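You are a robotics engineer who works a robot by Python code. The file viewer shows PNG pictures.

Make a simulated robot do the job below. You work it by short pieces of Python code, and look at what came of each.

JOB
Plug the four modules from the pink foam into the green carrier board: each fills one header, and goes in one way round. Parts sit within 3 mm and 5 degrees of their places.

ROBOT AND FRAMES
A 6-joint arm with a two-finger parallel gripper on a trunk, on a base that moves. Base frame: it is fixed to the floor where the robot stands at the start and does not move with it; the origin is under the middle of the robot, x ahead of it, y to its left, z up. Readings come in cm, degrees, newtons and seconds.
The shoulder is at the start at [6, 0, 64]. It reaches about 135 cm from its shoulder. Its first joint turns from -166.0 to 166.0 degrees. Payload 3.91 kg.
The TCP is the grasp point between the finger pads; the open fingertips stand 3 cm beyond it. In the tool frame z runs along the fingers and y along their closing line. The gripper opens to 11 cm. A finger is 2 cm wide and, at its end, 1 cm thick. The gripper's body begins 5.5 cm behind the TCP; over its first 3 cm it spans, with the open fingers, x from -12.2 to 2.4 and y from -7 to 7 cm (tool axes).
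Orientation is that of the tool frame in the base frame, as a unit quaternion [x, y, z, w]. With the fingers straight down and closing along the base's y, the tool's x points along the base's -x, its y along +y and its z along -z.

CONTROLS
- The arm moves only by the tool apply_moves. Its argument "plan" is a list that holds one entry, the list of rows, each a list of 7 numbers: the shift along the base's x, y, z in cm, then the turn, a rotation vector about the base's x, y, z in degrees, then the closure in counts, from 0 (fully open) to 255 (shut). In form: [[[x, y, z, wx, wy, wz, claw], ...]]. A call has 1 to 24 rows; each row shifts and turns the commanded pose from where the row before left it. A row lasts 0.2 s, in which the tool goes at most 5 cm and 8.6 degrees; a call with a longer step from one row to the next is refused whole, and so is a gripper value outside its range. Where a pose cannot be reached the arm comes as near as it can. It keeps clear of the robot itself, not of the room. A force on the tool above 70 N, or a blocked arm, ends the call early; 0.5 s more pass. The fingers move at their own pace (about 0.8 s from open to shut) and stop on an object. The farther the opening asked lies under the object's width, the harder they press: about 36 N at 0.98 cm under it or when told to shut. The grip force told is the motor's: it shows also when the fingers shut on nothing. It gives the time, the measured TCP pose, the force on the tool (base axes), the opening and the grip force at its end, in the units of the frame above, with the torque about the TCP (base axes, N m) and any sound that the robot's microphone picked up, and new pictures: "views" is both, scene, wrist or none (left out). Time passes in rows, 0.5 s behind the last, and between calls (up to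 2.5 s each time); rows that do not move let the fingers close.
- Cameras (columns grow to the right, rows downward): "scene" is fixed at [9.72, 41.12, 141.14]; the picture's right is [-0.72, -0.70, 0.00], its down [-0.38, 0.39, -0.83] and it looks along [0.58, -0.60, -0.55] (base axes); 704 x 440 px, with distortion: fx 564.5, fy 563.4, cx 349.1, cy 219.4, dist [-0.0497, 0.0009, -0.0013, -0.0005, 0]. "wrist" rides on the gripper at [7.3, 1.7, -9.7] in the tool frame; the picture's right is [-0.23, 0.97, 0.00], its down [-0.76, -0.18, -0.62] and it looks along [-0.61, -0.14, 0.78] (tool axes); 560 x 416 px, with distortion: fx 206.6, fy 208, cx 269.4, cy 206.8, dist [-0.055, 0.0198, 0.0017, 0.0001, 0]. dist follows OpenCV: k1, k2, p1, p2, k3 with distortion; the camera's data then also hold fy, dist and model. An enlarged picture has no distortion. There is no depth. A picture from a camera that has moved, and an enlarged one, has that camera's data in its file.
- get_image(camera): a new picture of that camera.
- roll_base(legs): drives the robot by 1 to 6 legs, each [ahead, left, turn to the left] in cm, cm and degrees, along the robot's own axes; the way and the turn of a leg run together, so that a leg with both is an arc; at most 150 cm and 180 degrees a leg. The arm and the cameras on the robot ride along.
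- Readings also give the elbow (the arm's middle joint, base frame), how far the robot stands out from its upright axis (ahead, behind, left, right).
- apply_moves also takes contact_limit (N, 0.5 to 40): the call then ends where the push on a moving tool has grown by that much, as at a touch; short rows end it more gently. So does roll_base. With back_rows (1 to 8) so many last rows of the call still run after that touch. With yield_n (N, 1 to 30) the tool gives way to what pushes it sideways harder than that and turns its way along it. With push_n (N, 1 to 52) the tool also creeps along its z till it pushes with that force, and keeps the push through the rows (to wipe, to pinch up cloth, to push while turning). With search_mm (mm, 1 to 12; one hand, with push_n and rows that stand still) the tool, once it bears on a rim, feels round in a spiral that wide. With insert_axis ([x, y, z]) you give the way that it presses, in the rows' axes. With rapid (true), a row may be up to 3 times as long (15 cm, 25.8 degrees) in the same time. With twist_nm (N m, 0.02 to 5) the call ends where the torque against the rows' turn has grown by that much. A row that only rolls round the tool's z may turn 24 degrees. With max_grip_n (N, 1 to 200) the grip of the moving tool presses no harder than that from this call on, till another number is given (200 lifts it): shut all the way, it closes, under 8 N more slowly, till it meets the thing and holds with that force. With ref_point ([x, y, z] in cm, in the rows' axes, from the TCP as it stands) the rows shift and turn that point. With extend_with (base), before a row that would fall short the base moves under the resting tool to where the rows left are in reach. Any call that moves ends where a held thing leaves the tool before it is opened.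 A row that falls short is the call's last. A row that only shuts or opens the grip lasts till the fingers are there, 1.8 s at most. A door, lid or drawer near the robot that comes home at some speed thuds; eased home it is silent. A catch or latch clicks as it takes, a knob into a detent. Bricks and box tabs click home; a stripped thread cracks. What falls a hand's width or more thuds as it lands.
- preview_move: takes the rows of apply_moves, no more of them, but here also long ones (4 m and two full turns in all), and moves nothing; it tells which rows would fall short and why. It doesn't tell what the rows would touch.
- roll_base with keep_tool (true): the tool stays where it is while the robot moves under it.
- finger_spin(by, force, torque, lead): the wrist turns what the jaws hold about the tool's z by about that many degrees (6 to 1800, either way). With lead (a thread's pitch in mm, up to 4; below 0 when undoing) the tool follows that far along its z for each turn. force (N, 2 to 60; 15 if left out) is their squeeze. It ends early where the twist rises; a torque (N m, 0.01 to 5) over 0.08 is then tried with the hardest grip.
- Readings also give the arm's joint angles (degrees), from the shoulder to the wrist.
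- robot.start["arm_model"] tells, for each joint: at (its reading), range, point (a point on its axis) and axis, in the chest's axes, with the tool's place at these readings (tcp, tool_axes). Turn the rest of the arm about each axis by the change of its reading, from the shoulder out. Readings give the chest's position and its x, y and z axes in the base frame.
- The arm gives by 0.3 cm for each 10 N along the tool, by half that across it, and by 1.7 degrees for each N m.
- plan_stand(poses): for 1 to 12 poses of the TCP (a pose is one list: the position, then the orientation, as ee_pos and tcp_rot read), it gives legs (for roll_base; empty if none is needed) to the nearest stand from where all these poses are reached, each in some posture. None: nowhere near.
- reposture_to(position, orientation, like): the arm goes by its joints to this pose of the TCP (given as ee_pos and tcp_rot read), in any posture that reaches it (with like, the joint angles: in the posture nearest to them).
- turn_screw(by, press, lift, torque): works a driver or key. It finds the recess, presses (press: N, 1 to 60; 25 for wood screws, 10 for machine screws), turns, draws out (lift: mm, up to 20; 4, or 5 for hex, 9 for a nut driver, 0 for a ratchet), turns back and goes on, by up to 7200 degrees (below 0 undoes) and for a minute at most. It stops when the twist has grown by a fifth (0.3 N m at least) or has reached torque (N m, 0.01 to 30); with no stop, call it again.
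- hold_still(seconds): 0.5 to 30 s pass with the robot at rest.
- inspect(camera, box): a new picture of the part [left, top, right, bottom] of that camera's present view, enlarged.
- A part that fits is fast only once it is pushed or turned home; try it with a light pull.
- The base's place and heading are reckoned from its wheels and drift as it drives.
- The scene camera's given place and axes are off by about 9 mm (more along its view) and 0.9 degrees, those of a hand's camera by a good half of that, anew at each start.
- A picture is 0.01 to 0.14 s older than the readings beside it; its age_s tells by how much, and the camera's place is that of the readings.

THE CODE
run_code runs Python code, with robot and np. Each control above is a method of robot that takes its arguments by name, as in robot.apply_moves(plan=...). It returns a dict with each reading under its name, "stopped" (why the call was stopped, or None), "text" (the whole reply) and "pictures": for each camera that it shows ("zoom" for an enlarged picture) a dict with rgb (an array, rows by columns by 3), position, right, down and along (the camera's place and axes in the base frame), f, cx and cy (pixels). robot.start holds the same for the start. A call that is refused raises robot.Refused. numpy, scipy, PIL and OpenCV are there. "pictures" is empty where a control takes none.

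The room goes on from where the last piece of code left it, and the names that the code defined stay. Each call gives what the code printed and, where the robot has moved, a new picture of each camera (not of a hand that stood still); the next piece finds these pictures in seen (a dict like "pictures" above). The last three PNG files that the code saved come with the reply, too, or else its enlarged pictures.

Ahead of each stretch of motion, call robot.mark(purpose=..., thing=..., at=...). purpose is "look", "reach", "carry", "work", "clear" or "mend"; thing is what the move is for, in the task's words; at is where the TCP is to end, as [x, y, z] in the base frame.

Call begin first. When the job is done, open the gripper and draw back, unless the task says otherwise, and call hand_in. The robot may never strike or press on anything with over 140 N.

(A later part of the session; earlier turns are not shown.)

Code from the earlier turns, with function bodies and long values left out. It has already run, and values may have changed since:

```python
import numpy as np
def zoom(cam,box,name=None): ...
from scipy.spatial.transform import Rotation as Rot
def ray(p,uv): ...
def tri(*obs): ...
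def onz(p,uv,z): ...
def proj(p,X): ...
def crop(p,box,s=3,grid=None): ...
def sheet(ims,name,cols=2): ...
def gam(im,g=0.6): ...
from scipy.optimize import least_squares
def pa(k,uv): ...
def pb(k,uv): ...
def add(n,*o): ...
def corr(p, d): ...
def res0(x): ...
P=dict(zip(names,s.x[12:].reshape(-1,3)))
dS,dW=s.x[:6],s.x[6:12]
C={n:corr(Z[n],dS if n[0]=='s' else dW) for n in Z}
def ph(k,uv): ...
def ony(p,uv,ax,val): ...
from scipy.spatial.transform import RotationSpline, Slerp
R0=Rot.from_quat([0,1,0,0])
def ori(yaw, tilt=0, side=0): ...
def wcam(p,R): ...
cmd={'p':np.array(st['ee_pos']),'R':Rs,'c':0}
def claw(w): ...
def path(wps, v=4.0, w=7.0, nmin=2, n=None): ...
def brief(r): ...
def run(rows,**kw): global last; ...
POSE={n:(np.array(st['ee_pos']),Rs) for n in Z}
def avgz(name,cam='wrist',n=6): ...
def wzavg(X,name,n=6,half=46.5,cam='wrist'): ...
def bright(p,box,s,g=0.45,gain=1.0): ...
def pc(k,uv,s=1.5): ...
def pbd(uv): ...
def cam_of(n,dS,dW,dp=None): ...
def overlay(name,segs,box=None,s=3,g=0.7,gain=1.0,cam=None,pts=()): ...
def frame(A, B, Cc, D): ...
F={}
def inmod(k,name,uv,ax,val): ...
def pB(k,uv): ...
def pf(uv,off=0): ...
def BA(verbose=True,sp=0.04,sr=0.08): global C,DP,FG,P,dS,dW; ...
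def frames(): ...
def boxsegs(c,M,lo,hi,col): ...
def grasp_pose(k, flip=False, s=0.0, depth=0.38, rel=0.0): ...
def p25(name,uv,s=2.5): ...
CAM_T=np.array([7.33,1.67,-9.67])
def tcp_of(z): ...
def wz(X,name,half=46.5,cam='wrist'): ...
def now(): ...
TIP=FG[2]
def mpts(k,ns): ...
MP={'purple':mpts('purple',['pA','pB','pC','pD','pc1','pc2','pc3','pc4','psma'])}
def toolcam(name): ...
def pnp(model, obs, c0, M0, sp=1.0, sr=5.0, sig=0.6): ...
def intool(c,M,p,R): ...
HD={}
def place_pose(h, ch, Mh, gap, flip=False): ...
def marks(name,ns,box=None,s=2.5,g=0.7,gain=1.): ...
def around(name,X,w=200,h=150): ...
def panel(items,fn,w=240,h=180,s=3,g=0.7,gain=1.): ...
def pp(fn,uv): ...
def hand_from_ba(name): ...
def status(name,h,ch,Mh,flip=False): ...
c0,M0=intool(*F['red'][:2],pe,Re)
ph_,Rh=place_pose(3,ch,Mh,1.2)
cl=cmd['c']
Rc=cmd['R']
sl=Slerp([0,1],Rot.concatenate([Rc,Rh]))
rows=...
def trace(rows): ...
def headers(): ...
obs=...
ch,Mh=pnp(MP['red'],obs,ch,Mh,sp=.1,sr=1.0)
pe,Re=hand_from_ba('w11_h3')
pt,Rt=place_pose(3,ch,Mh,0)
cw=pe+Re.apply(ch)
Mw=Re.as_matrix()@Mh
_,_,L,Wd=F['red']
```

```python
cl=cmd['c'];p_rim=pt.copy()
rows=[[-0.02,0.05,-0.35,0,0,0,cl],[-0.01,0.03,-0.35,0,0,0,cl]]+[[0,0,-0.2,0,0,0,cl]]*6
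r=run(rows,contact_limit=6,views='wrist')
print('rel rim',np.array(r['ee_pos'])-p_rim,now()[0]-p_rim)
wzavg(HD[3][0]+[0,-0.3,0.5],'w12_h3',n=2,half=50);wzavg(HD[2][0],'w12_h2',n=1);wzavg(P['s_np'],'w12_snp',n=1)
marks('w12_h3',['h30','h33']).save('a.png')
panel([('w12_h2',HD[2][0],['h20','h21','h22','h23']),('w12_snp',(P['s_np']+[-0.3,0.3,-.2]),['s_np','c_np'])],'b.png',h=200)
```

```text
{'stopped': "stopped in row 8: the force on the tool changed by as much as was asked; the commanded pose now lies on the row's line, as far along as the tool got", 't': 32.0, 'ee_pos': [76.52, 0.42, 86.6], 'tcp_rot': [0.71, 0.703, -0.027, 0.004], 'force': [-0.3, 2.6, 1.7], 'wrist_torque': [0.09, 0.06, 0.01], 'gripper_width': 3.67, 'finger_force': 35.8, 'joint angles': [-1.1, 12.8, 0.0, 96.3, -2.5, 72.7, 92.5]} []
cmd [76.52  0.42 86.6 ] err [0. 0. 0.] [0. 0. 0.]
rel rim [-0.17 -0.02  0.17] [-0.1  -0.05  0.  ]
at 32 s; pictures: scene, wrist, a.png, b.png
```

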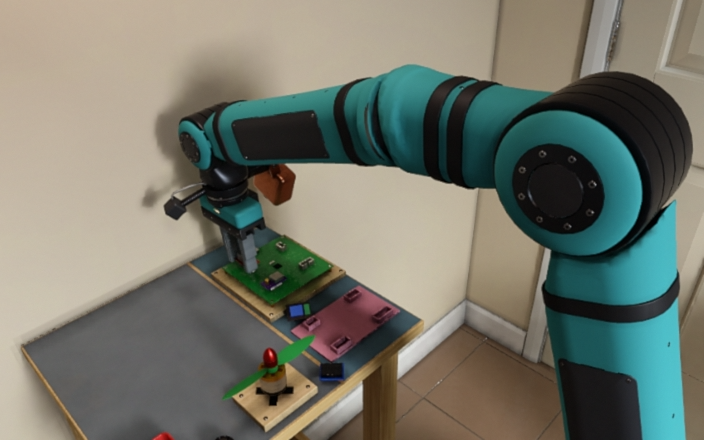

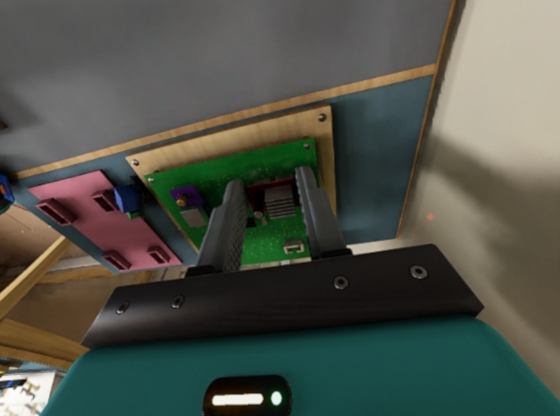

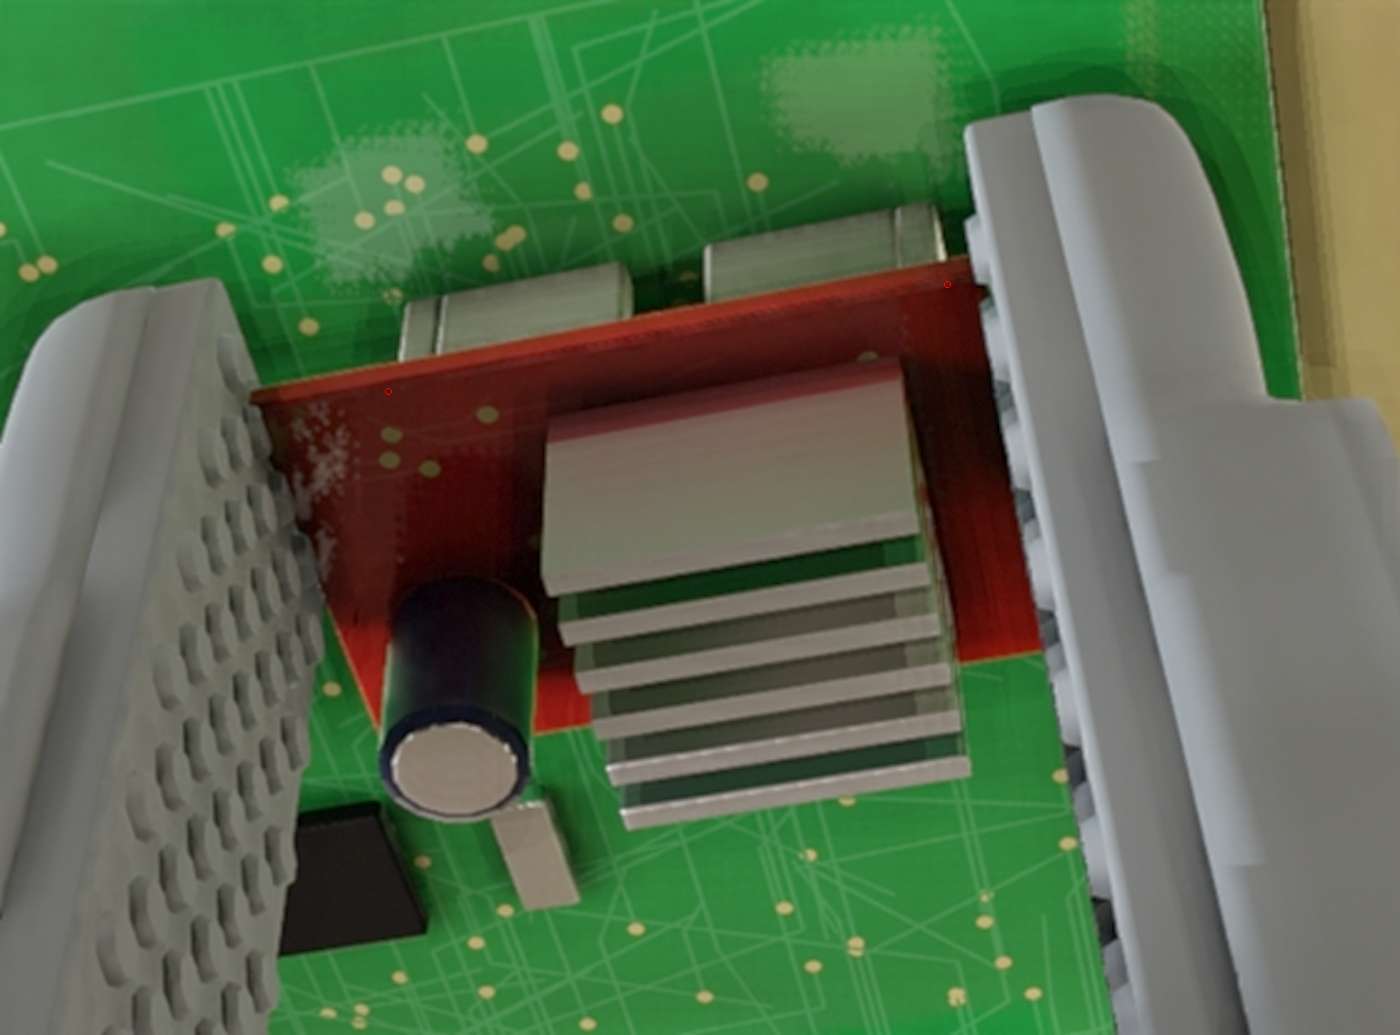

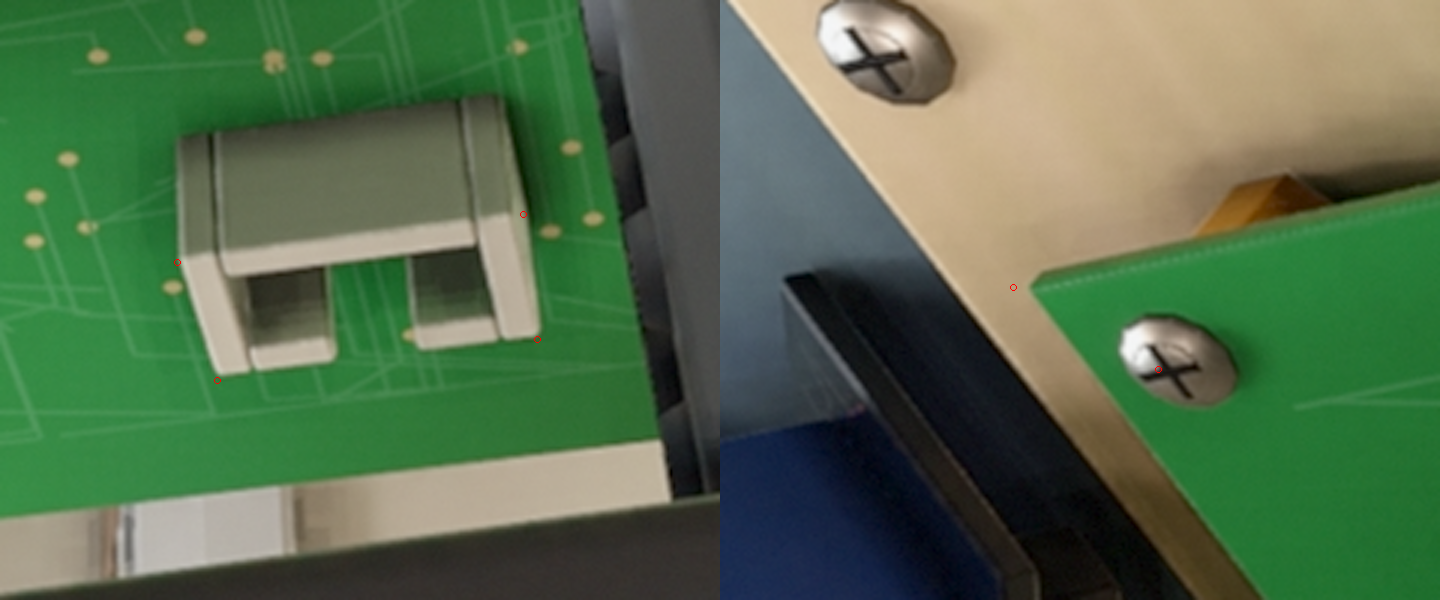

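```python
ZB=HD[3][0][2]-0.87
V=[((616,128),(612,114)),((486,158),(477,144)),((757,195),(758,182)),((325,339),(309,326)),((290,277),(272,264)),((23,242),None),((73,278),(48,264)),((627,236),(623,223)),((1055,784),None),((1001,971),(1002,962)),((1030,1002),(1033,993)),((712,1006),(704,997)),((500,1001),(487,992)),((416,987),(400,977))]
model={};obs=[]
for i,(a,b) in enumerate(V):
    if b is None: continue
    model[f'v{i}']=onz(C['w11_h3'],p25('w11_h3',a)[1],ZB);obs.append((f'v{i}',p25('w12_h3',b)))
for n,uv in [('h23',(178,258)),('h20',(524,209)),('h21',(541,336)),('h22',(219,377)),('s_np',(1171,369)),('c_np',(1031,290))]:
    model[n]=P[n];obs.append((n,pp('b.png',uv)))
def locate(model,obs,name,h):
    c=HD[h][0];pe,Re=POSE[name];c0,M0=intool(c,np.eye(3),pe,Re)
    cb,Mb=pnp({n:v-c for n,v in model.items()},obs,c0,M0,sp=.3,sr=.3)
    Re=Rot.from_matrix(Mb.T);return c-Re.apply(cb),Re
pe,Re=locate(model,obs,'w12_h3',3)
obs=[(n,p25('w12_h3',uv)) for n,uv in [('rh1',(541,575)),('rh2',(916,507)),('rh3',(973,775)),('rh4',(627,831)),('rcap',(454,769)),('rv1',(391,434)),('rv2',(389,460)),('rv3',(430,469)),('rv4',(487,414))]]
ch2,Mh2=pnp(MP['red'],obs,ch,Mh,sp=.1,sr=1.0)
def stat2(pe,Re,h,ch,Mh,flip=False):
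    cw=pe+Re.apply(ch);Mw=Re.as_matrix()@Mh;c,M=HD[h];M=M@np.diag([-1,-1,1.]) if flip else M
    print('hand',pe,'plug end - header top',(cw-0.9*Mw[:,2]-c).round(3).tolist(),'tilt',np.degrees(Rot.from_matrix(Mw@M.T).as_rotvec()))
stat2(pe,Re,3,ch2,Mh2)
```

```text
pnp shift [-0.05  0.01  0.08  0.1  -0.13  0.01] sd [0.01 0.   0.01 0.09 0.07 0.03] res px [0.2 0.1 0.1 0.3 0.3 0.4 0.1 0.3 0.3 0.4 0.5 0.  0.6 0.5 0.9 0.2 0.9 0.8]
pnp shift [ 0.02  0.   -0.02  0.02  0.31  0.15] sd [0.02 0.01 0.02 0.25 0.3  0.21] res px [0.5 0.6 0.4 0.8 1.3 0.5 0.1 0.1 0.1]
hand [76.58  0.43 86.51] plug end - header top [-0.111, 0.036, 0.107] tilt [ 0.46 -0.   -0.14]
at 32 s; pictures: none, as the robot has not moved
```

```python
robot.mark(purpose='work',thing='red module',at=[float(v) for v in p_rim+[0,0,-0.72]])
r=run([[0.07,-0.01,0.08,-0.2,0,0,cl],[0.07,-0.01,0,-0.2,0,0.1,cl]])
r=run([[0,0,0,0,0,0,cl]]*3,push_n=20,search_mm=2,insert_axis=[0,0,-1],views='wrist');print(r['text'][:700])
print('rel rim',np.array(r['ee_pos'])-p_rim,now()[0]-p_rim)
wzavg(HD[3][0]+[0,-0.3,0.5],'w13_h3',n=2,half=50);wzavg(HD[2][0],'w13_h2',n=1);wzavg(P['s_np'],'w13_snp',n=1)
marks('w13_h3',['h30','h33']).save('a.png')
panel([('w13_h2',HD[2][0],['h20','h21','h22','h23']),('w13_snp',(P['s_np']+[-0.3,0.3,-.2]),['s_np','c_np'])],'b.png',h=200)
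```

```text
{'stopped': None, 't': 32.6, 'ee_pos': [76.67, 0.47, 86.55], 'tcp_rot': [0.711, 0.703, -0.031, 0.007], 'force': [-2.5, 1.6, 1.2], 'wrist_torque': [0.04, 0.06, -0.02], 'gripper_width': 3.67, 'finger_force': 36.4, 'joint angles': [-1.3, 12.9, 0.0, 96.1, -3.1, 72.9, 92.9]} []
cmd [76.66  0.4  86.68] err [ 0.01  0.07 -0.13] [-0.17  0.08 -0.17]
{'stopped': 'stopped in row 3: it sank and bears again, or is held from two sides; the commanded pose is now the measured one', 't': 49.8, 'ee_pos': [76.82, 0.89, 85.81], 'tcp_rot': [0.7, 0.711, -0.054, 0.035], 'force': [-2.6, 2.4, 1.3], 'wrist_torque': [0.06, 0.06, -0.01], 'gripper_width': 3.67, 'finger_force': 36.1, 'joint angles': [-2.7, 13.0, 0.0, 97.0, -7.5, 71.7, 94.3]} ['heard: snap']
cmd [76.82  0.89 85.81] err [0. 0. 0.] [0. 0. 0.]
t: 49.8
ee_pos: [76.82, 0.89, 85.81]
tcp_rot: [0.7, 0.711, -0.054, 0.035]
force: [-2.6, 2.4, 1.3]
mean force: [-0.74, -0.57, 7.66]
wrist_torque: [0.06, 0.06, -0.01]
gripper_width: 3.67
finger_force: 36.1
joint angles: [-2.7, 13.0, 0.0, 97.0, -7.5, 71.7, 94.3]
elbow: [23.86, 0.98, 120.65]
joints allow a turn about the tool's z of: [70.0, -260.0]
the tool went since the first touch: [-0.08, 0.22, -0.68]
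robot x, y, heading: [0.1, 0.06, 0.0]
stands out: [83.3, 30.5, 30.5, 30.5]
chest position: [6.26, 0.05, 64.01]
chest axes: [[1.0, 0.0, -0.0037], [0.0, 1.0, -0.0002], [0.0037, 0.0002, 1.0]]
heard: snap
stopped in row 3: it sank and bears again, or is held from two sides; the commanded pose is no
rel rim [ 0.13  0.45 -0.62] [-0.11  0.3  -0.75]
at 50 s; pictures: scene, wrist, a.png, b.png
```

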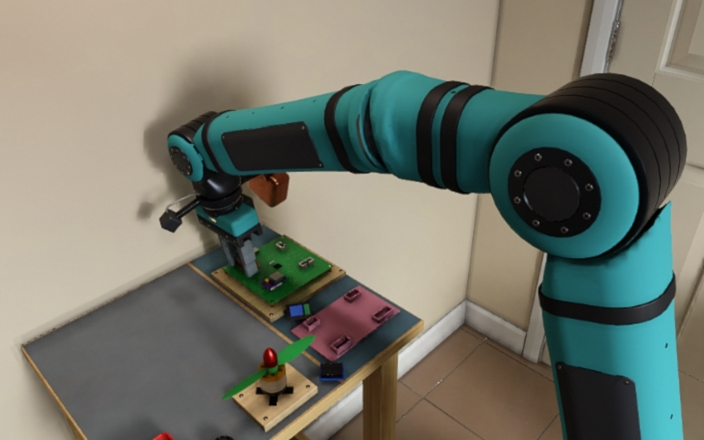

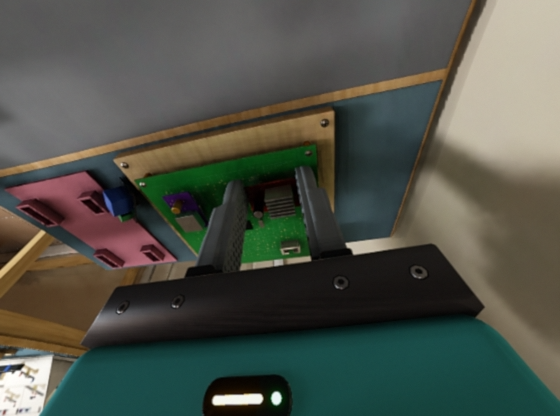

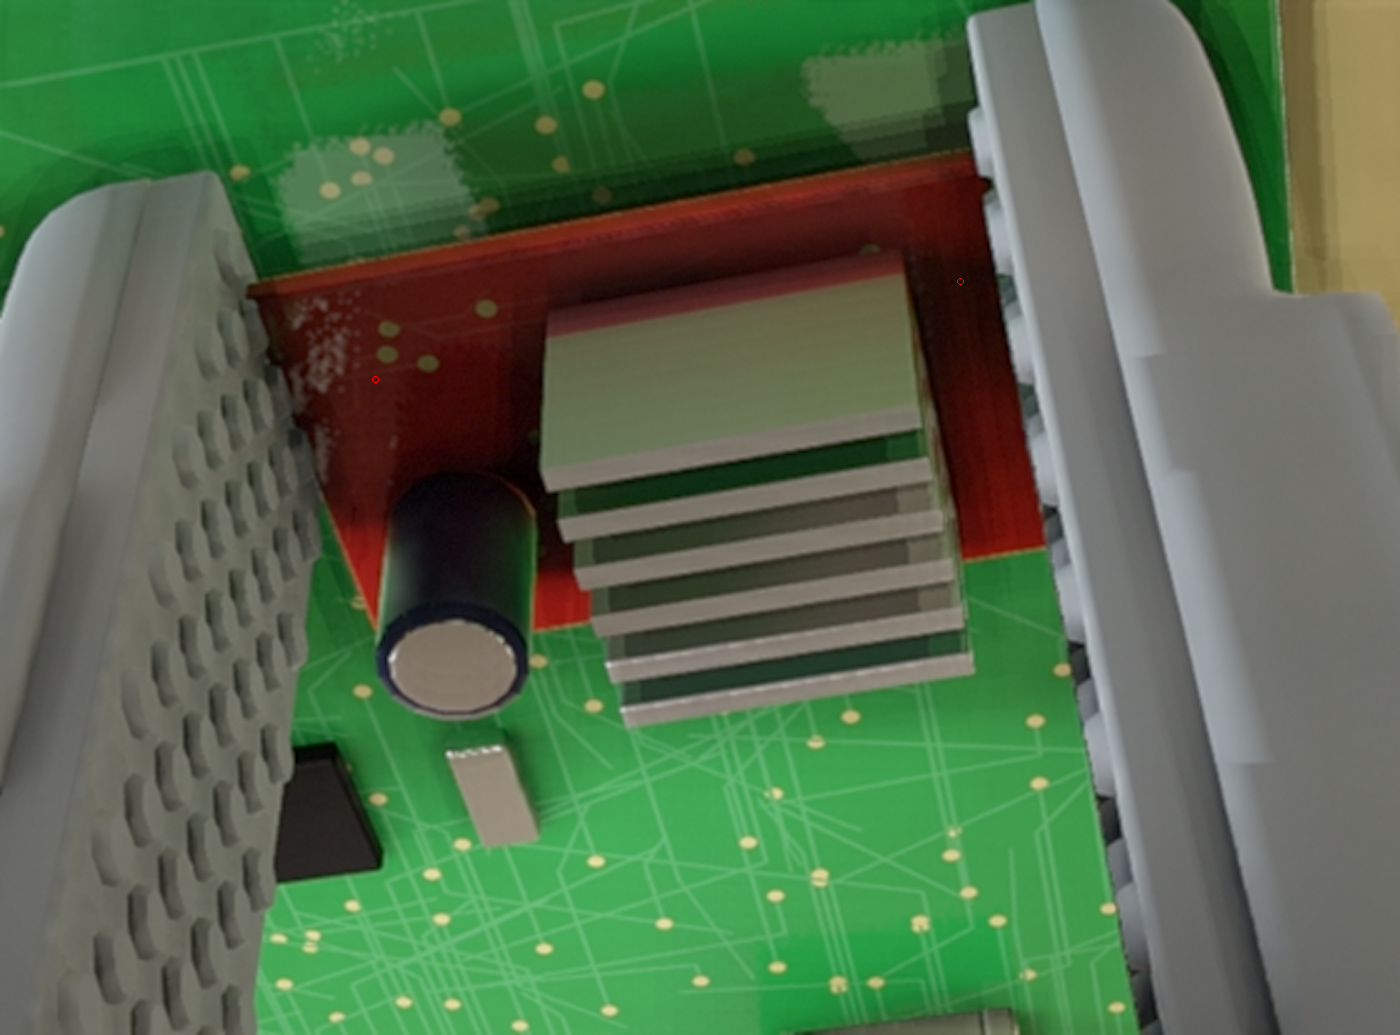

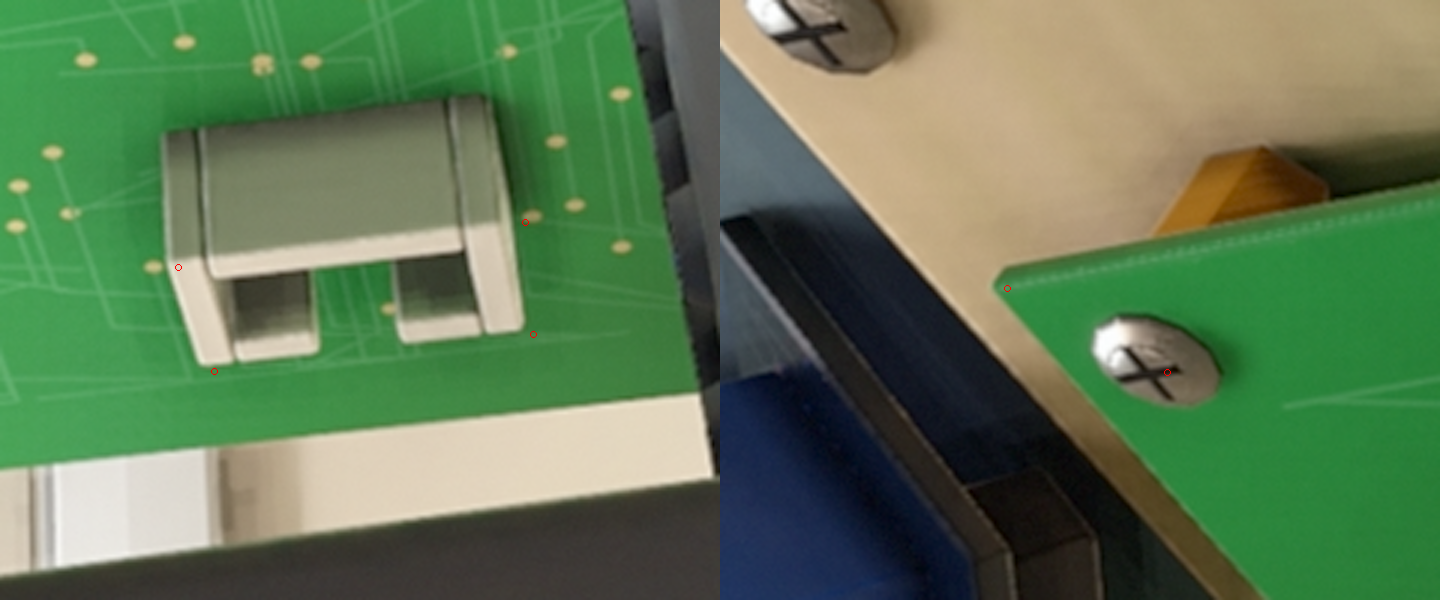

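```python
V13={0:(593,90),1:(450,117),2:(744,157),9:(951,855),10:(997,920),11:(664,924),12:(441,919),13:(352,906)}
obs=[(f'v{i}',p25('w13_h3',b)) for i,b in V13.items() if i in (0,1,2)]
for n,uv in [('h23',(166,262)),('h20',(509,220)),('h21',(524,330)),('h22',(200,367)),('s_np',(1148,371)),('c_np',(994,289))]: obs.append((n,pp('b.png',uv)))
pe,Re=locate(model,obs,'w13_h3',3)
obs=[(n,p25('w13_h3',uv)) for n,uv in [('rh1',(540,471)),('rh2',(919,406)),('rh3',(976,673)),('rh4',(627,728)),('rcap',(453,666)),('rv1',(389,329)),('rv2',(386,354)),('rv3',(428,363)),('rv4',(486,308))]]
ch2,Mh2=pnp(MP['red'],obs,ch,Mh,sp=.1,sr=2.0);stat2(pe,Re,3,ch2,Mh2)
print('pcb centre',pe+Re.apply(ch2)-HD[3][0])
wzavg(HD[3][0],'s13_h3',n=2,half=58,cam='scene');overlay('s13_h3',[],(252,130,452,290),5).save('c.png')
```

```text
pnp shift [ 0.02 -0.07  0.03  0.11  0.02 -0.02] sd [0.01 0.   0.02 0.1  0.08 0.04] res px [0.1 0.3 0.1 0.5 1.1 1.3 0.6 1.1 1. ]
pnp shift [ 0.03  0.   -0.03 -0.11  0.85  0.21] sd [0.02 0.01 0.02 0.26 0.37 0.21] res px [1.1 0.9 0.6 0.6 1.6 0.5 0.4 0.2 0.1]
hand [76.65  0.72 85.71] plug end - header top [0.01, 0.049, -0.618] tilt [-3.81 -0.5   1.46]
pcb centre [0.   0.11 0.28]
at 50 s; pictures: c.png
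```

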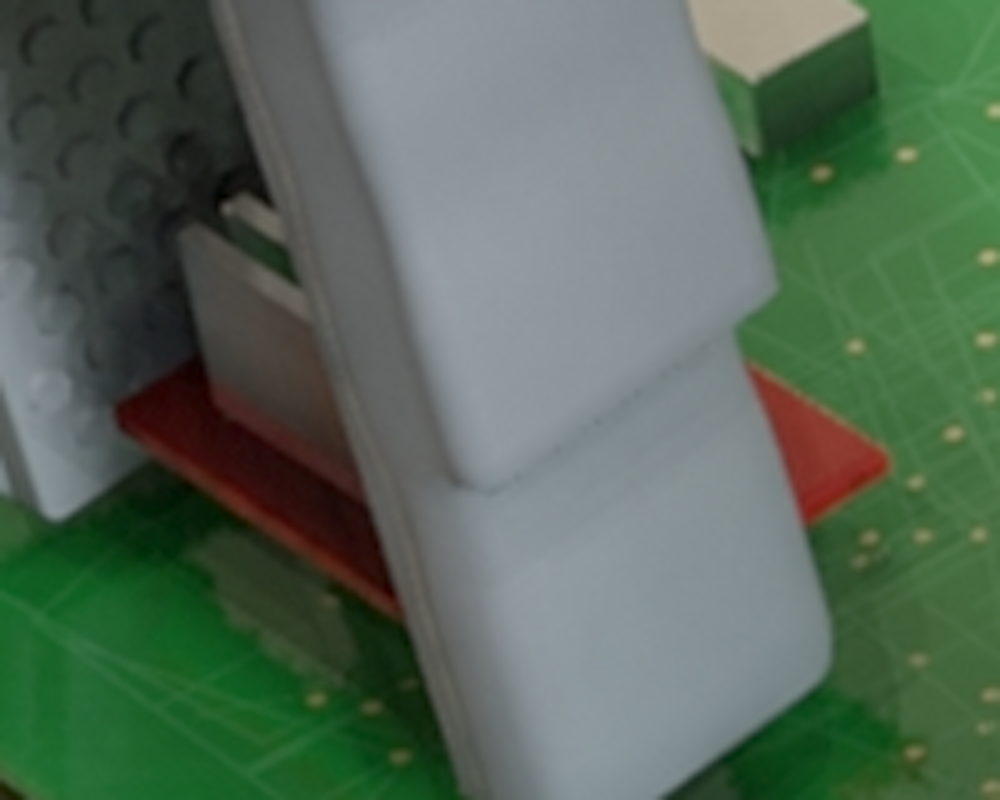

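```python
def ps(name,uv,b=(252,130),s=5): return name,(b[0]+(uv[0]+.5)/s-.5,b[1]+(uv[1]+.5)/s-.5)
def wcam_at(name,pe,Re):
    q=toolcam(name);q['position']=pe+Re.apply(q['position'])
    for a in('right','down','along'):q[a]=Re.apply(q[a])
    return q
def wfit(model,obs,cams,c0,M0,sig=0.6):
    def res(x):
        M=Rot.from_rotvec(np.radians(x[3:])).as_matrix()@M0
        return np.concatenate([(proj(cams[i],c0+x[:3]+M@model[n])[0]-uv)/sig for n,(i,uv) in obs]+[x[:3]/1,x[3:]/10])
    s=least_squares(res,np.zeros(6),loss='soft_l1',f_scale=2);sd=np.sqrt(np.diag(np.linalg.inv(s.jac.T@s.jac)))
    print('offset from place',s.x,'sd',sd,'res',(np.linalg.norm(s.fun[:-6].reshape(-1,2),axis=1)*sig).round(1));return s.x
cams={'w13_h3':wcam_at('w13_h3',pe,Re),'s13_h3':cam_of('s13_h3',dS,dW),'s9_h1':cam_of('s9_h1',dS,dW)}
so=[('rB',ps('s13_h3',(116,405))),('rD',ps('s13_h3',(891,457))),('rh2',ps('s13_h3',(178,230)))]
x=wfit(MP['red'],obs+so,cams,HD[3][0]+[0,0,.18],HD[3][1])
so=[(n,ps('s9_h1',uv)) for n,uv in [('pc1',(604,138)),('pc2',(793,262)),('pc3',(540,408)),('pc4',(353,286)),('psma',(289,396)),('pB',(79,511)),('pC',(335,687)),('pD',(909,347))]]
x=wfit(MP['purple'],so,cams,HD[1][0]+[0,0,.18],HD[1][1])
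```

```text
offset from place [-0.02  0.04  0.02 -3.68 -0.16  1.05] sd [0.   0.01 0.01 0.33 0.22 0.21] res [1.3 0.5 2.2 1.1 1.4 0.7 0.7 0.3 0.5 0.7 1.6 1.2]
offset from place [-0.4   0.29  0.39  0.79  0.25  0.78] sd [0.24 0.17 0.23 0.44 0.59 0.41] res [0.6 0.4 1.2 0.8 0.8 0.5 0.4 0.4]
at 50 s; pictures: none, as the robot has not moved
```

```python
robot.mark(purpose='mend',thing='red module',at=[float(v) for v in p_rim+[0,0,-0.72]])
ref=HD[3][0]+[0,0,-0.45]-pe
rows=[[0,0,-0.18,0.78,0.04,-0.22,cl]]*5+[[0,0,0,0,0,0,cl]]*2
r=run(rows,ref_point=[float(v) for v in ref],twist_nm=0.5,views='wrist');print(r['text'][:260])
wzavg(HD[3][0]+[0,-0.3,0.5],'w14_h3',n=2,half=50);wzavg(HD[2][0],'w14_h2',n=1);wzavg(P['s_np'],'w14_snp',n=1)
marks('w14_h3',['h30','h33']).save('a.png')
panel([('w14_h2',HD[2][0],['h20','h21','h22','h23']),('w14_snp',(P['s_np']+[-0.3,0.3,-.2]),['s_np','c_np'])],'b.png',h=200)
wzavg(HD[3][0],'s14_h3',n=2,half=58,cam='scene');overlay('s14_h3',[],(252,130,452,290),5).save('c.png')
```

```text
{'stopped': None, 't': 51.3, 'ee_pos': [76.62, 0.48, 85.67], 'tcp_rot': [0.707, 0.706, -0.032, 0.013], 'force': [-5.4, 0.8, 19.6], 'wrist_torque': [-0.15, 0.06, -0.07], 'gripper_width': 3.67, 'finger_force': 36.0, 'joint angles': [-1.5, 13.1, 0.0, 96.8, -3.9, 71.7, 92.8]} []
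cmd [76.82  0.89 84.91] err [-0.2  -0.41  0.76] [-0.35 -0.23  0.07]
t: 51.3
ee_pos: [76.62, 0.48, 85.67]
tcp_rot: [0.707, 0.706, -0.032, 0.013]
force: [-5.4, 0.8, 19.6]
mean force: [-5.08, 1.01, 19.3]
wrist_torque: [-0.15, 0.06, -0.07]
gripper_width: 3.67
finger_force: 36.0
joint angles: [-1.5, 13.1, 0.0, 96.8, -3.9, 71.7, 92.
at 51 s; pictures: scene, wrist, a.png, b.png, c.png
```

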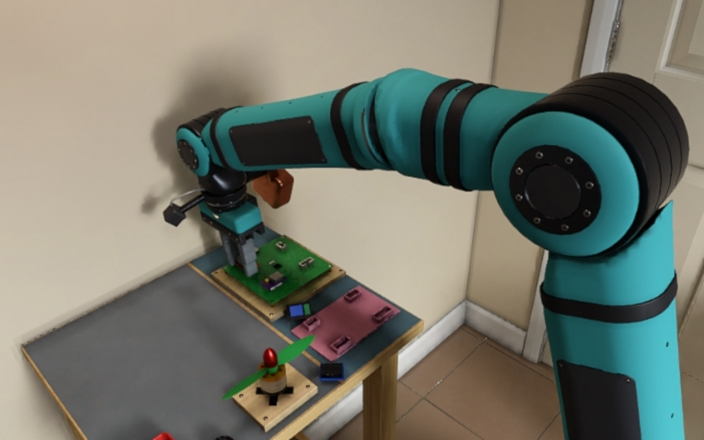

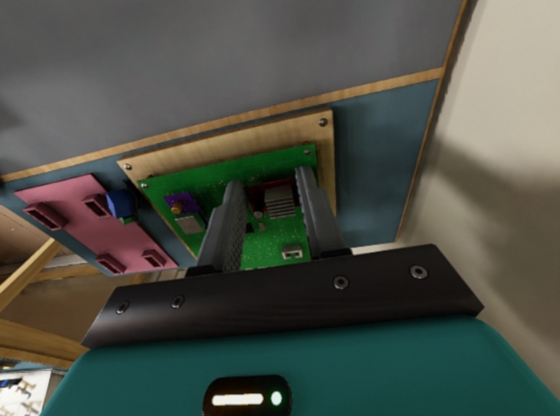

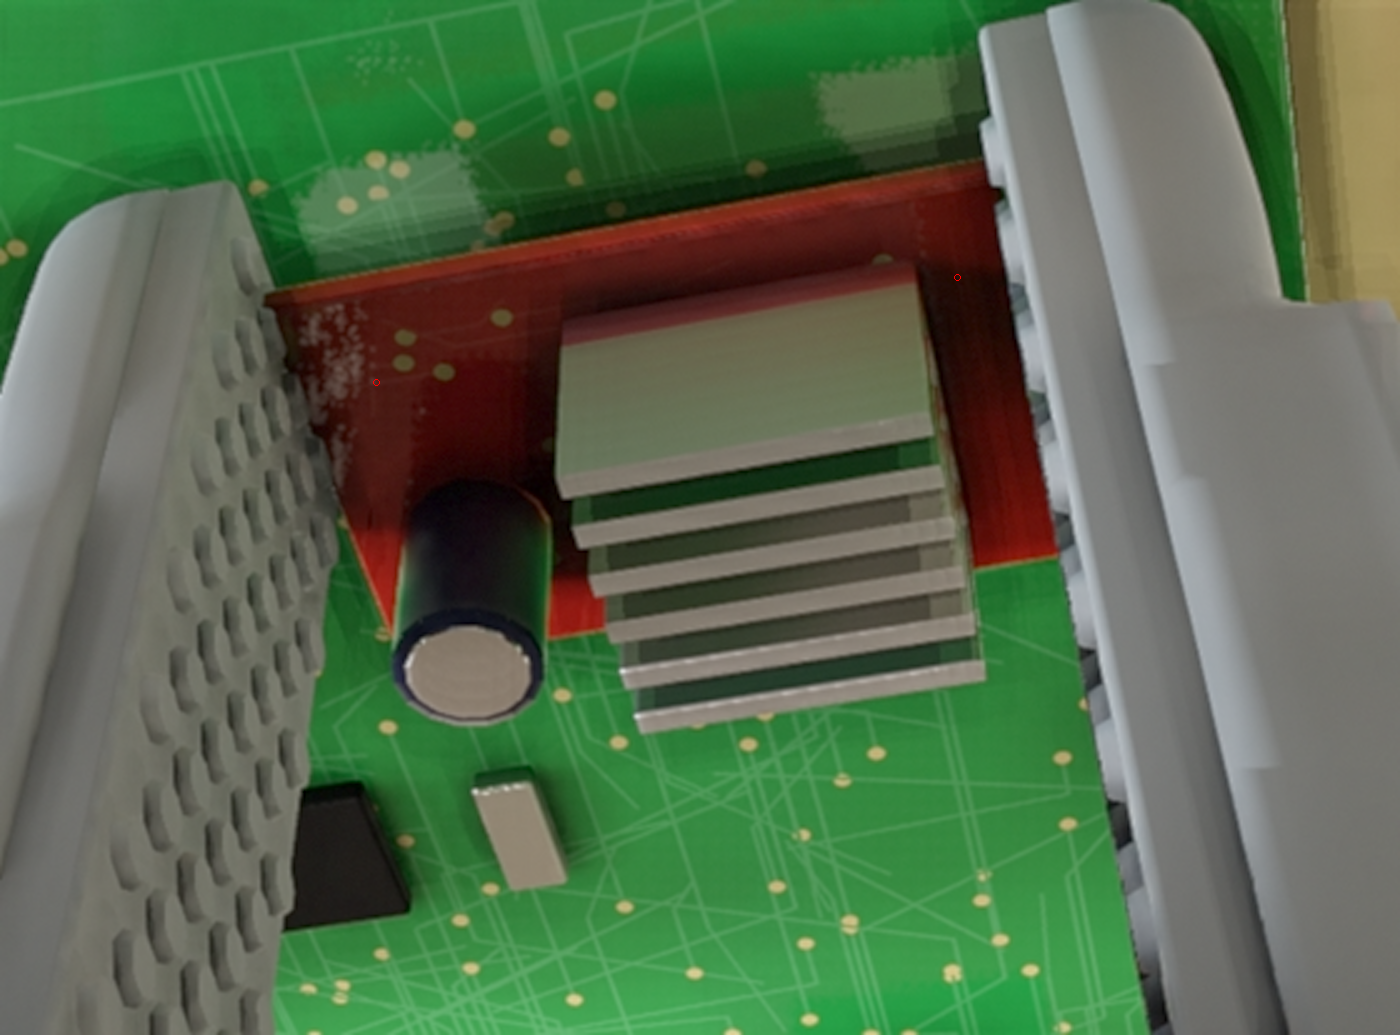

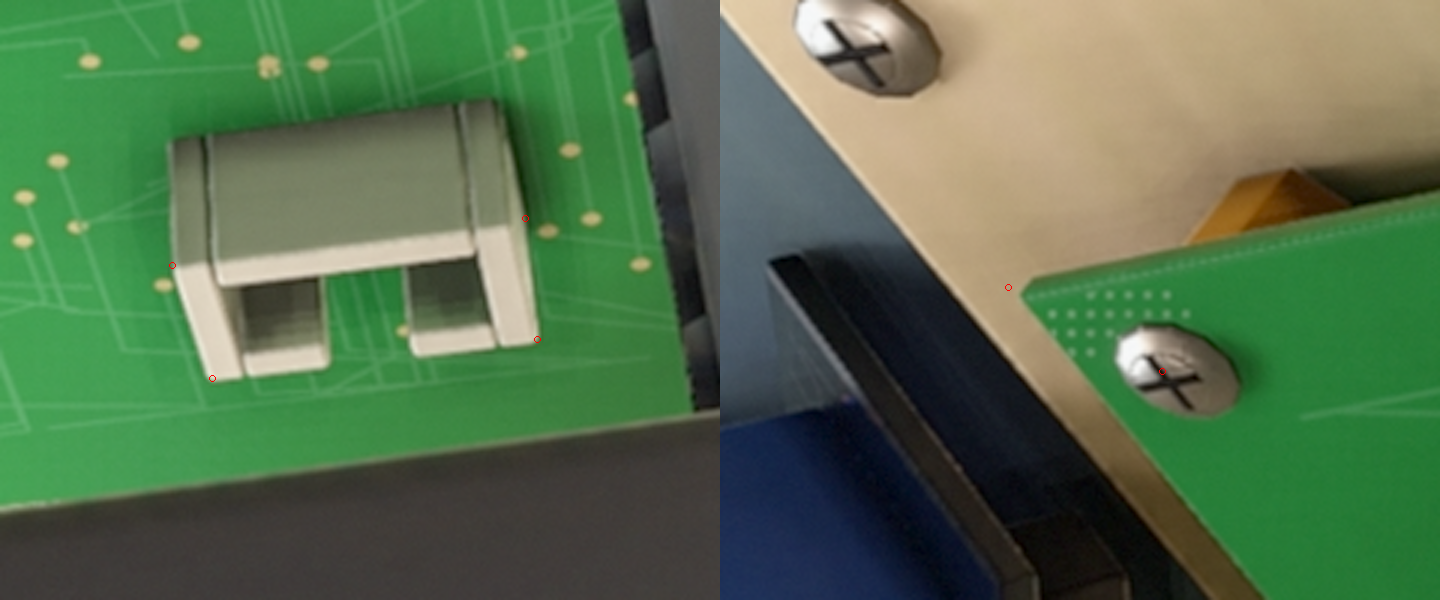

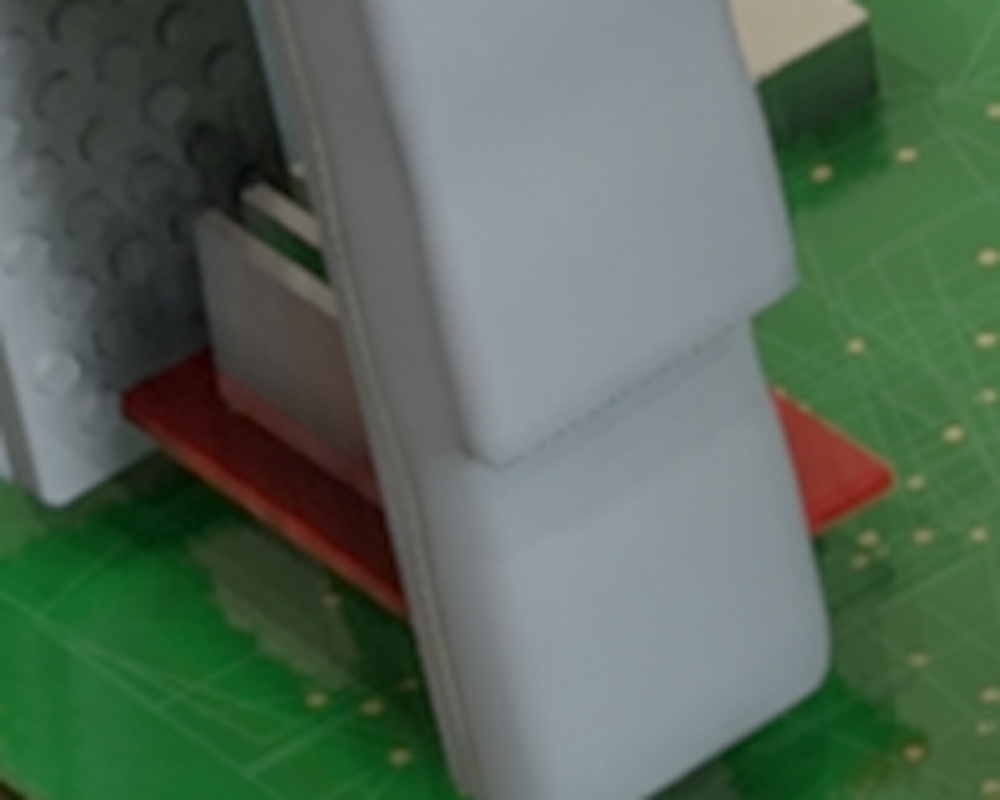

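```python
obs=[(f'v{i}',p25('w14_h3',b)) for i,b in {0:(605,100),1:(464,129),2:(756,168)}.items()]
for n,uv in [('h23',(173,267)),('h20',(525,221)),('h21',(539,343)),('h22',(212,383)),('s_np',(1171,379)),('c_np',(1020,297))]: obs.append((n,pp('b.png',uv)))
pe,Re=locate(model,obs,'w14_h3',3)
obs=[(n,p25('w14_h3',uv)) for n,uv in [('rh1',(556,479)),('rh2',(932,414)),('rh3',(987,679)),('rh4',(642,734)),('rcap',(467,671)),('rv1',(405,337)),('rv2',(403,363)),('rv3',(444,372)),('rv4',(502,318))]]
so=[('rB',ps('s14_h3',(120,398))),('rD',ps('s14_h3',(895,472))),('rh2',ps('s14_h3',(196,216)))]
x=wfit(MP['red'],obs+so,{'w14_h3':wcam_at('w14_h3',pe,Re),'s14_h3':cam_of('s14_h3',dS,dW)},HD[3][0]+[0,0,.18],HD[3][1]);print(pe)
robot.mark(purpose='work',thing='red module',at=[float(v) for v in pe])
r=run([[-0.03,0,0.38,0,0,0,cl]]*3+[[0,0,0,0,0,0,cl]]*2);print(r['text'][:200])
wzavg(HD[3][0],'s15_h3',n=2,half=58,cam='scene');overlay('s15_h3',[],(252,130,452,290),5).save('c.png')
```

```text
pnp shift [-0.05 -0.02  0.04  0.06 -0.18 -0.08] sd [0.01 0.   0.01 0.1  0.08 0.04] res px [0.2 0.1 0.2 0.6 0.1 0.5 0.5 0.4 0.5]
offset from place [-0.02  0.   -0.01 -0.24  0.08 -0.01] sd [0.   0.01 0.01 0.32 0.23 0.2 ] res [1.  0.6 1.5 1.2 0.9 0.9 0.4 0.2 0.  1.3 1.2 1.1]
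[76.67  0.52 85.72]
{'stopped': None, 't': 52.4, 'ee_pos': [76.61, 0.46, 85.68], 'tcp_rot': [0.706, 0.707, -0.029, 0.011], 'force': [2.4, 2.6, -2.4], 'wrist_torque': [0.09, -0.15, -0.02], 'gripper_width': 3.67, 'finger_force': 36.1, 'joint angles': [-1.4, 12.8, 0.0, 97.0, -3.5, 71.6, 92.4]} []
cmd [76.73  0.89 86.05] err [-0.12 -0.43 -0.37] [ 0.06 -0.31  0.23]
t: 52.4
ee_pos: [76.61, 0.46, 85.68]
tcp_rot: [0.706, 0.707, -0.029, 0.011]
force: [2.4, 2.6, -2.4]
mean force: [0.89, 2.12, -1.66]
wrist_torque: [0.09, -0.15, -0.02]
gripper_width: 3.67
finger_force:
at 52 s; pictures: scene, wrist, c.png
```

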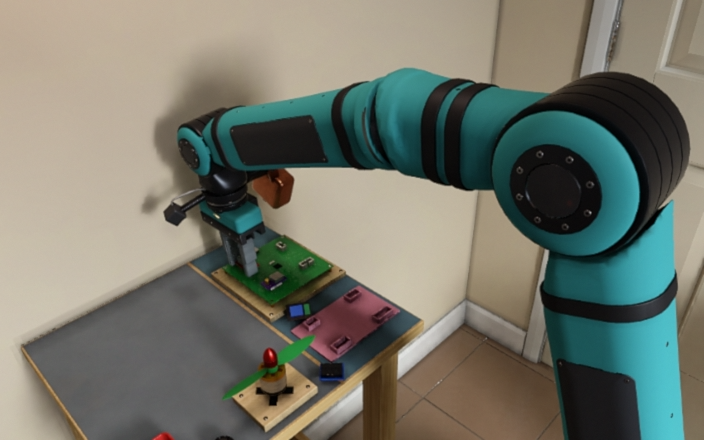

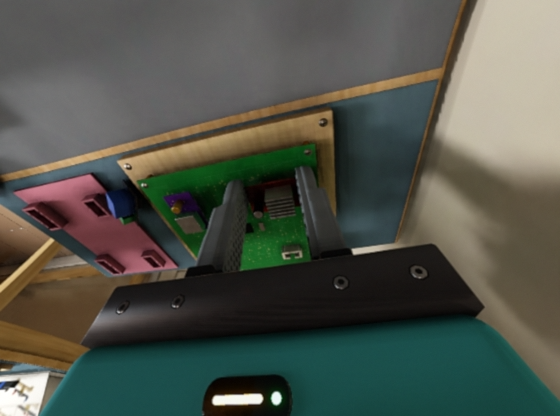

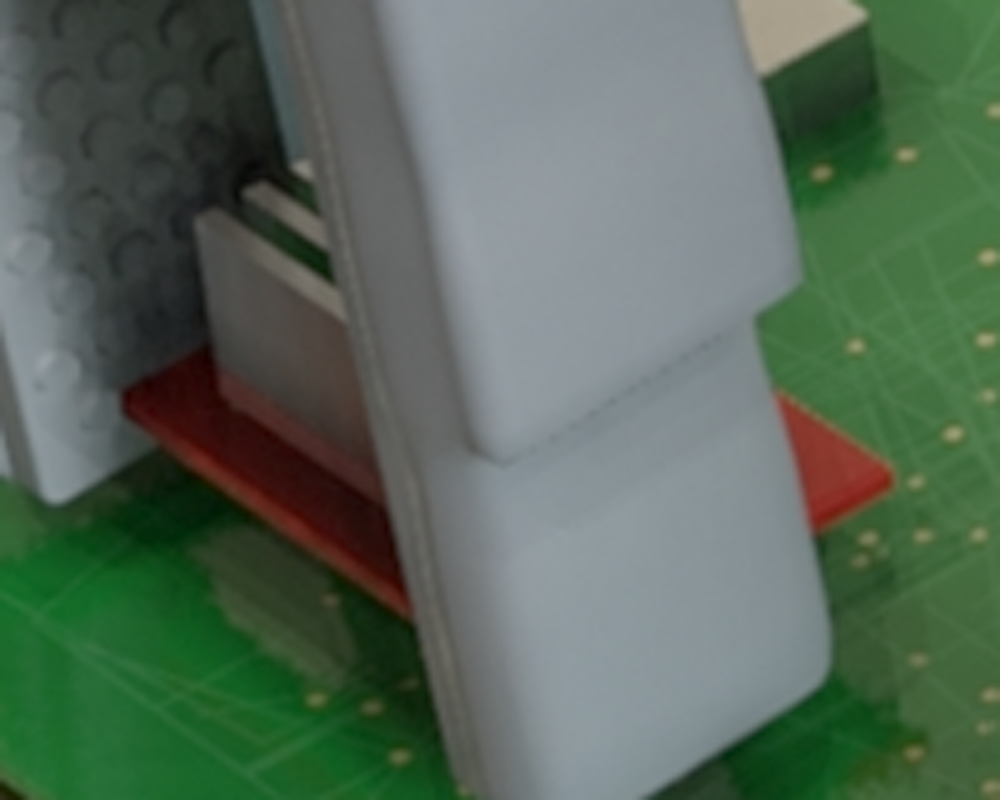

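```python
F['black']=frame(P['kA'],P['kD'],P['kC'],P['kB']);MP['black']=mpts('black',[n for n in P if n[0]=='k'])
print(F['black']);print(MP['black'])
zb=P['base_nm'][2]-0.1
print('base top edge',zb,[onz(C['w6_black'],p25('w6_black',uv)[1],zb) for uv in [(1100,858),(1400,795)]],'bottom',[onz(C['w6_black'],p25('w6_black',uv)[1],P['mat'][2]) for uv in [(240,1033),(1400,745)]],'mat',P['mat'])
print('foam',P['foam_pp'],onz(C['w6_black'],p25('w6_black',(0,255))[1],P['foam_pp'][2]))
pk=np.array([onz(C['s_foam'],uv,81.25) for uv in [(137,330),(201,287),(243,313),(178,357)]]);print(pk,tri((C['s_foam'],(178,357)),(C['w_foam'],(455,166))))
OB={'mat':((40,-13,70),(89,30,79.95)),'foam':((52.3,-12,70),(61.15,3.2,80.33)),'pocket':((58.9,-0.95,70),(60.45,1.35,81.27)),'base':((64.88,-12.6,70),(81.5,4.1,81.0)),'carrier':((66.42,-11,81.8),(80,2.55,82.1))}
def bdist(X,lo,hi):
    d=np.maximum(np.array(lo)-X,X-np.array(hi));return np.linalg.norm(np.maximum(d,0),axis=1)+np.minimum(d.max(1),0)
def fingerpts(p,R,w):
    g=[(x,s*(w/2+y),z) for s in(1,-1) for x in np.linspace(-1,1,15) for z in np.linspace(-5.5,TIP,35) for y in np.linspace(0,1.0 if z>0.3 else 1.5,6)]
    return p+R.apply(g)
def black_pose(tau,ym,zm,xm):
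    c,M,_,_=F['black'];full=np.degrees(np.arccos(M[2,2]))
    Rt=Rot.from_rotvec(-np.radians(full-tau)*M[:,0])*Rot.from_matrix(np.stack([-M[:,1],-M[:,0],-M[:,2]],1))
    return c+M@[xm,ym,zm]-Rt.apply([0,0,TIP]),Rt
c,M,L,Wd=F['black']
for tau,ym,zm in [(22,0,0.48),(22,0.2,0.48),(25,0.15,0.43),(27,0.15,0.4)]:
    p,R=black_pose(tau,ym,zm,0.08);X=fingerpts(p,R,3.8);Xm=(fingerpts(p,R,3.0)-c)@M
    print(tau,ym,zm,p,(R*R0.inv()).as_euler('ZYX',degrees=True),{k:round(float(bdist(X,*v).min()),2) for k,v in OB.items()},'pcb',round(float(bdist(Xm,(-L/2,-Wd/2,-.16),(L/2,Wd/2,0)).min()),2),'cam',p+R.apply(CAM_T))
```

```text
(array([63.12, -0.15, 80.91]), array([[-0.55,  0.61, -0.57],
       [-0.84, -0.41,  0.37],
       [-0.  ,  0.68,  0.74]]), np.float64(3.758432174089587), np.float64(2.5556303162669325))
{'kA': array([-1.88,  1.28,  0.01]), 'kB': array([ 1.88,  1.28, -0.01]), 'kr1': array([-1.33,  0.76,  1.49]), 'kr2': array([0.54, 0.77, 1.48]), 'kr3': array([ 0.52, -0.74,  1.51]), 'kr4': array([-1.34, -0.74,  1.49]), 'kg1': array([0.85, 0.79, 1.01]), 'kg2': array([1.63, 0.79, 0.98]), 'kg3': array([ 1.62, -0.77,  1.  ]), 'kg4': array([ 0.85, -0.76,  1.02]), 'kC': array([ 1.88, -1.28,  0.01]), 'kD': array([-1.88, -1.28, -0.01])}
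base top edge 80.90150816326381 [array([64.98,  1.3 , 80.9 ]), array([65.03,  2.88, 80.9 ])] bottom [array([65.02, -3.7 , 79.93]), array([65.01,  3.  , 79.93])] mat [48.68  4.11 79.93]
foam [61.14  3.23 80.29] [61.24 -3.41 80.29]
[[60.42  1.34 81.25]
 [60.43 -0.84 81.25]
 [58.94 -0.93 81.25]
 [58.95  1.27 81.25]] (array([58.94,  1.3 , 81.28]), [0.02, 0.02])
22 0 0.48 [61.85  0.58 84.08] [-33.37 -22.     0.18] {'mat': 0.93, 'foam': 0.55, 'pocket': 0.36, 'base': 0.46, 'carrier': 1.26} pcb 0.13 cam [54.05  7.68 90.31]
22 0.2 0.48 [61.97  0.5  84.22] [-33.37 -22.     0.18] {'mat': 1.06, 'foam': 0.68, 'pocket': 0.55, 'base': 0.52, 'carrier': 1.12} pcb 0.13 cam [54.17  7.6  90.44]
25 0.15 0.43 [61.85  0.58 84.08] [-33.38 -25.     0.19] {'mat': 0.95, 'foam': 0.57, 'pocket': 0.5, 'base': 0.47, 'carrier': 1.14} pcb 0.13 cam [53.79  7.86 89.75]
27 0.15 0.4 [61.79  0.62 84.01] [-33.39 -27.     0.19] {'mat': 0.89, 'foam': 0.51, 'pocket': 0.47, 'base': 0.45, 'carrier': 1.14} pcb 0.13 cam [53.57  8.   89.31]
at 52 s; pictures: none, as the robot has not moved
```

```python
cmd['p']=np.array([76.64,0.46,85.8]);cmd['R']=Rot.from_quat(last['tcp_rot']);co=claw(4.7)
pg,Rg=black_pose(25,0.05,0.44,0.145);ax=Rg.apply([0,0,-1])
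robot.mark(purpose='clear',thing='red module',at=[76.5,0.5,88.5])
r=run([[0,0,0,0,0,0,co]]*2+[[0,0,0.6,0,0,0,co],[0,0,1.1,0,0,0,co],[-0.2,0,1.0,0,0,0,co]])
robot.mark(purpose='reach',thing='black relay module',at=[float(v) for v in pg])
sl=Slerp([0,1],Rot.concatenate([cmd['R'],Rg]))
rows=path([(np.array([70,1.0,89.6]),sl(.42),co),(pg+ax*4.3+[0.6,0,0],sl(.95),claw(4.0)),(pg+ax*3.2,Rg,claw(3.9)),(pg+ax*1.7,Rg,claw(3.9))],v=2.2)
for p,R in trace(rows):print('tip',p+R.apply([0,0,TIP]),'cam',p+R.apply(CAM_T))
r=run(rows,views='both')
wzavg(F['black'][0]+[-.3,.2,.4],'w16_black',n=2,half=52);marks('w16_black',list(MP['black']),g=0.55).save('a.png')
wzavg(HD[3][0],'s16_h3',n=2,half=58,cam='scene');overlay('s16_h3',[],(252,130,452,290),5).save('c.png')
```

```text
{'stopped': None, 't': 54.6, 'ee_pos': [76.31, 0.56, 88.74], 'tcp_rot': [0.706, 0.707, -0.029, 0.012], 'force': [-0.5, 0.5, 0.2], 'wrist_torque': [-0.01, 0.0, -0.01], 'gripper_width': 4.66, 'finger_force': 0.0, 'joint angles': [-1.4, 11.9, 0.0, 95.0, -3.4, 74.4, 92.3]} []
cmd [76.44  0.46 88.5 ] err [-0.13  0.1   0.24] [-0.08 -0.08  0.  ]
tip [75.87  0.3  85.65] cam [77.46  8.55 97.79]
tip [74.87  0.32 85.96] cam [75.68  8.95 97.92]
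tip [73.33  0.36 86.33] cam [72.93  9.44 97.97]
tip [71.76  0.41 86.55] cam [70.1   9.79 97.83]
tip [70.14  0.46 86.63] cam [67.22 10.   97.52]
tip [68.2   0.55 86.58] cam [64.02 10.09 97.04]
tip [66.04  0.65 86.4 ] cam [60.62 10.06 96.4 ]
tip [64.01  0.76 86.08] cam [57.37  9.88 95.61]
tip [62.47  0.83 85.61] cam [54.67  9.52 94.65]
tip [61.73  0.78 84.77] cam [52.86  8.91 93.32]
tip [61.85  0.42 83.42] cam [52.71  8.39 91.85]
tip [62.22  0.27 82.81] cam [53.08  8.24 91.23]
{'stopped': None, 't': 57.4, 'ee_pos': [61.17, 1.06, 85.75], 'tcp_rot': [0.283, 0.934, -0.063, 0.208], 'force': [0.9, -0.3, -0.9], 'wrist_torque': [-0.05, 0.0, 0.04], 'gripper_width': 3.94, 'finger_force': 0.0, 'joint angles': [-7.1, -8.0, 0.0, 122.9, -22.0, 47.7, 53.2]} []
cmd [61.14  0.96 85.56] err [0.03 0.1  0.19] [-0.2   0.   -0.41]
at 57 s; pictures: scene, wrist, a.png, c.png
```

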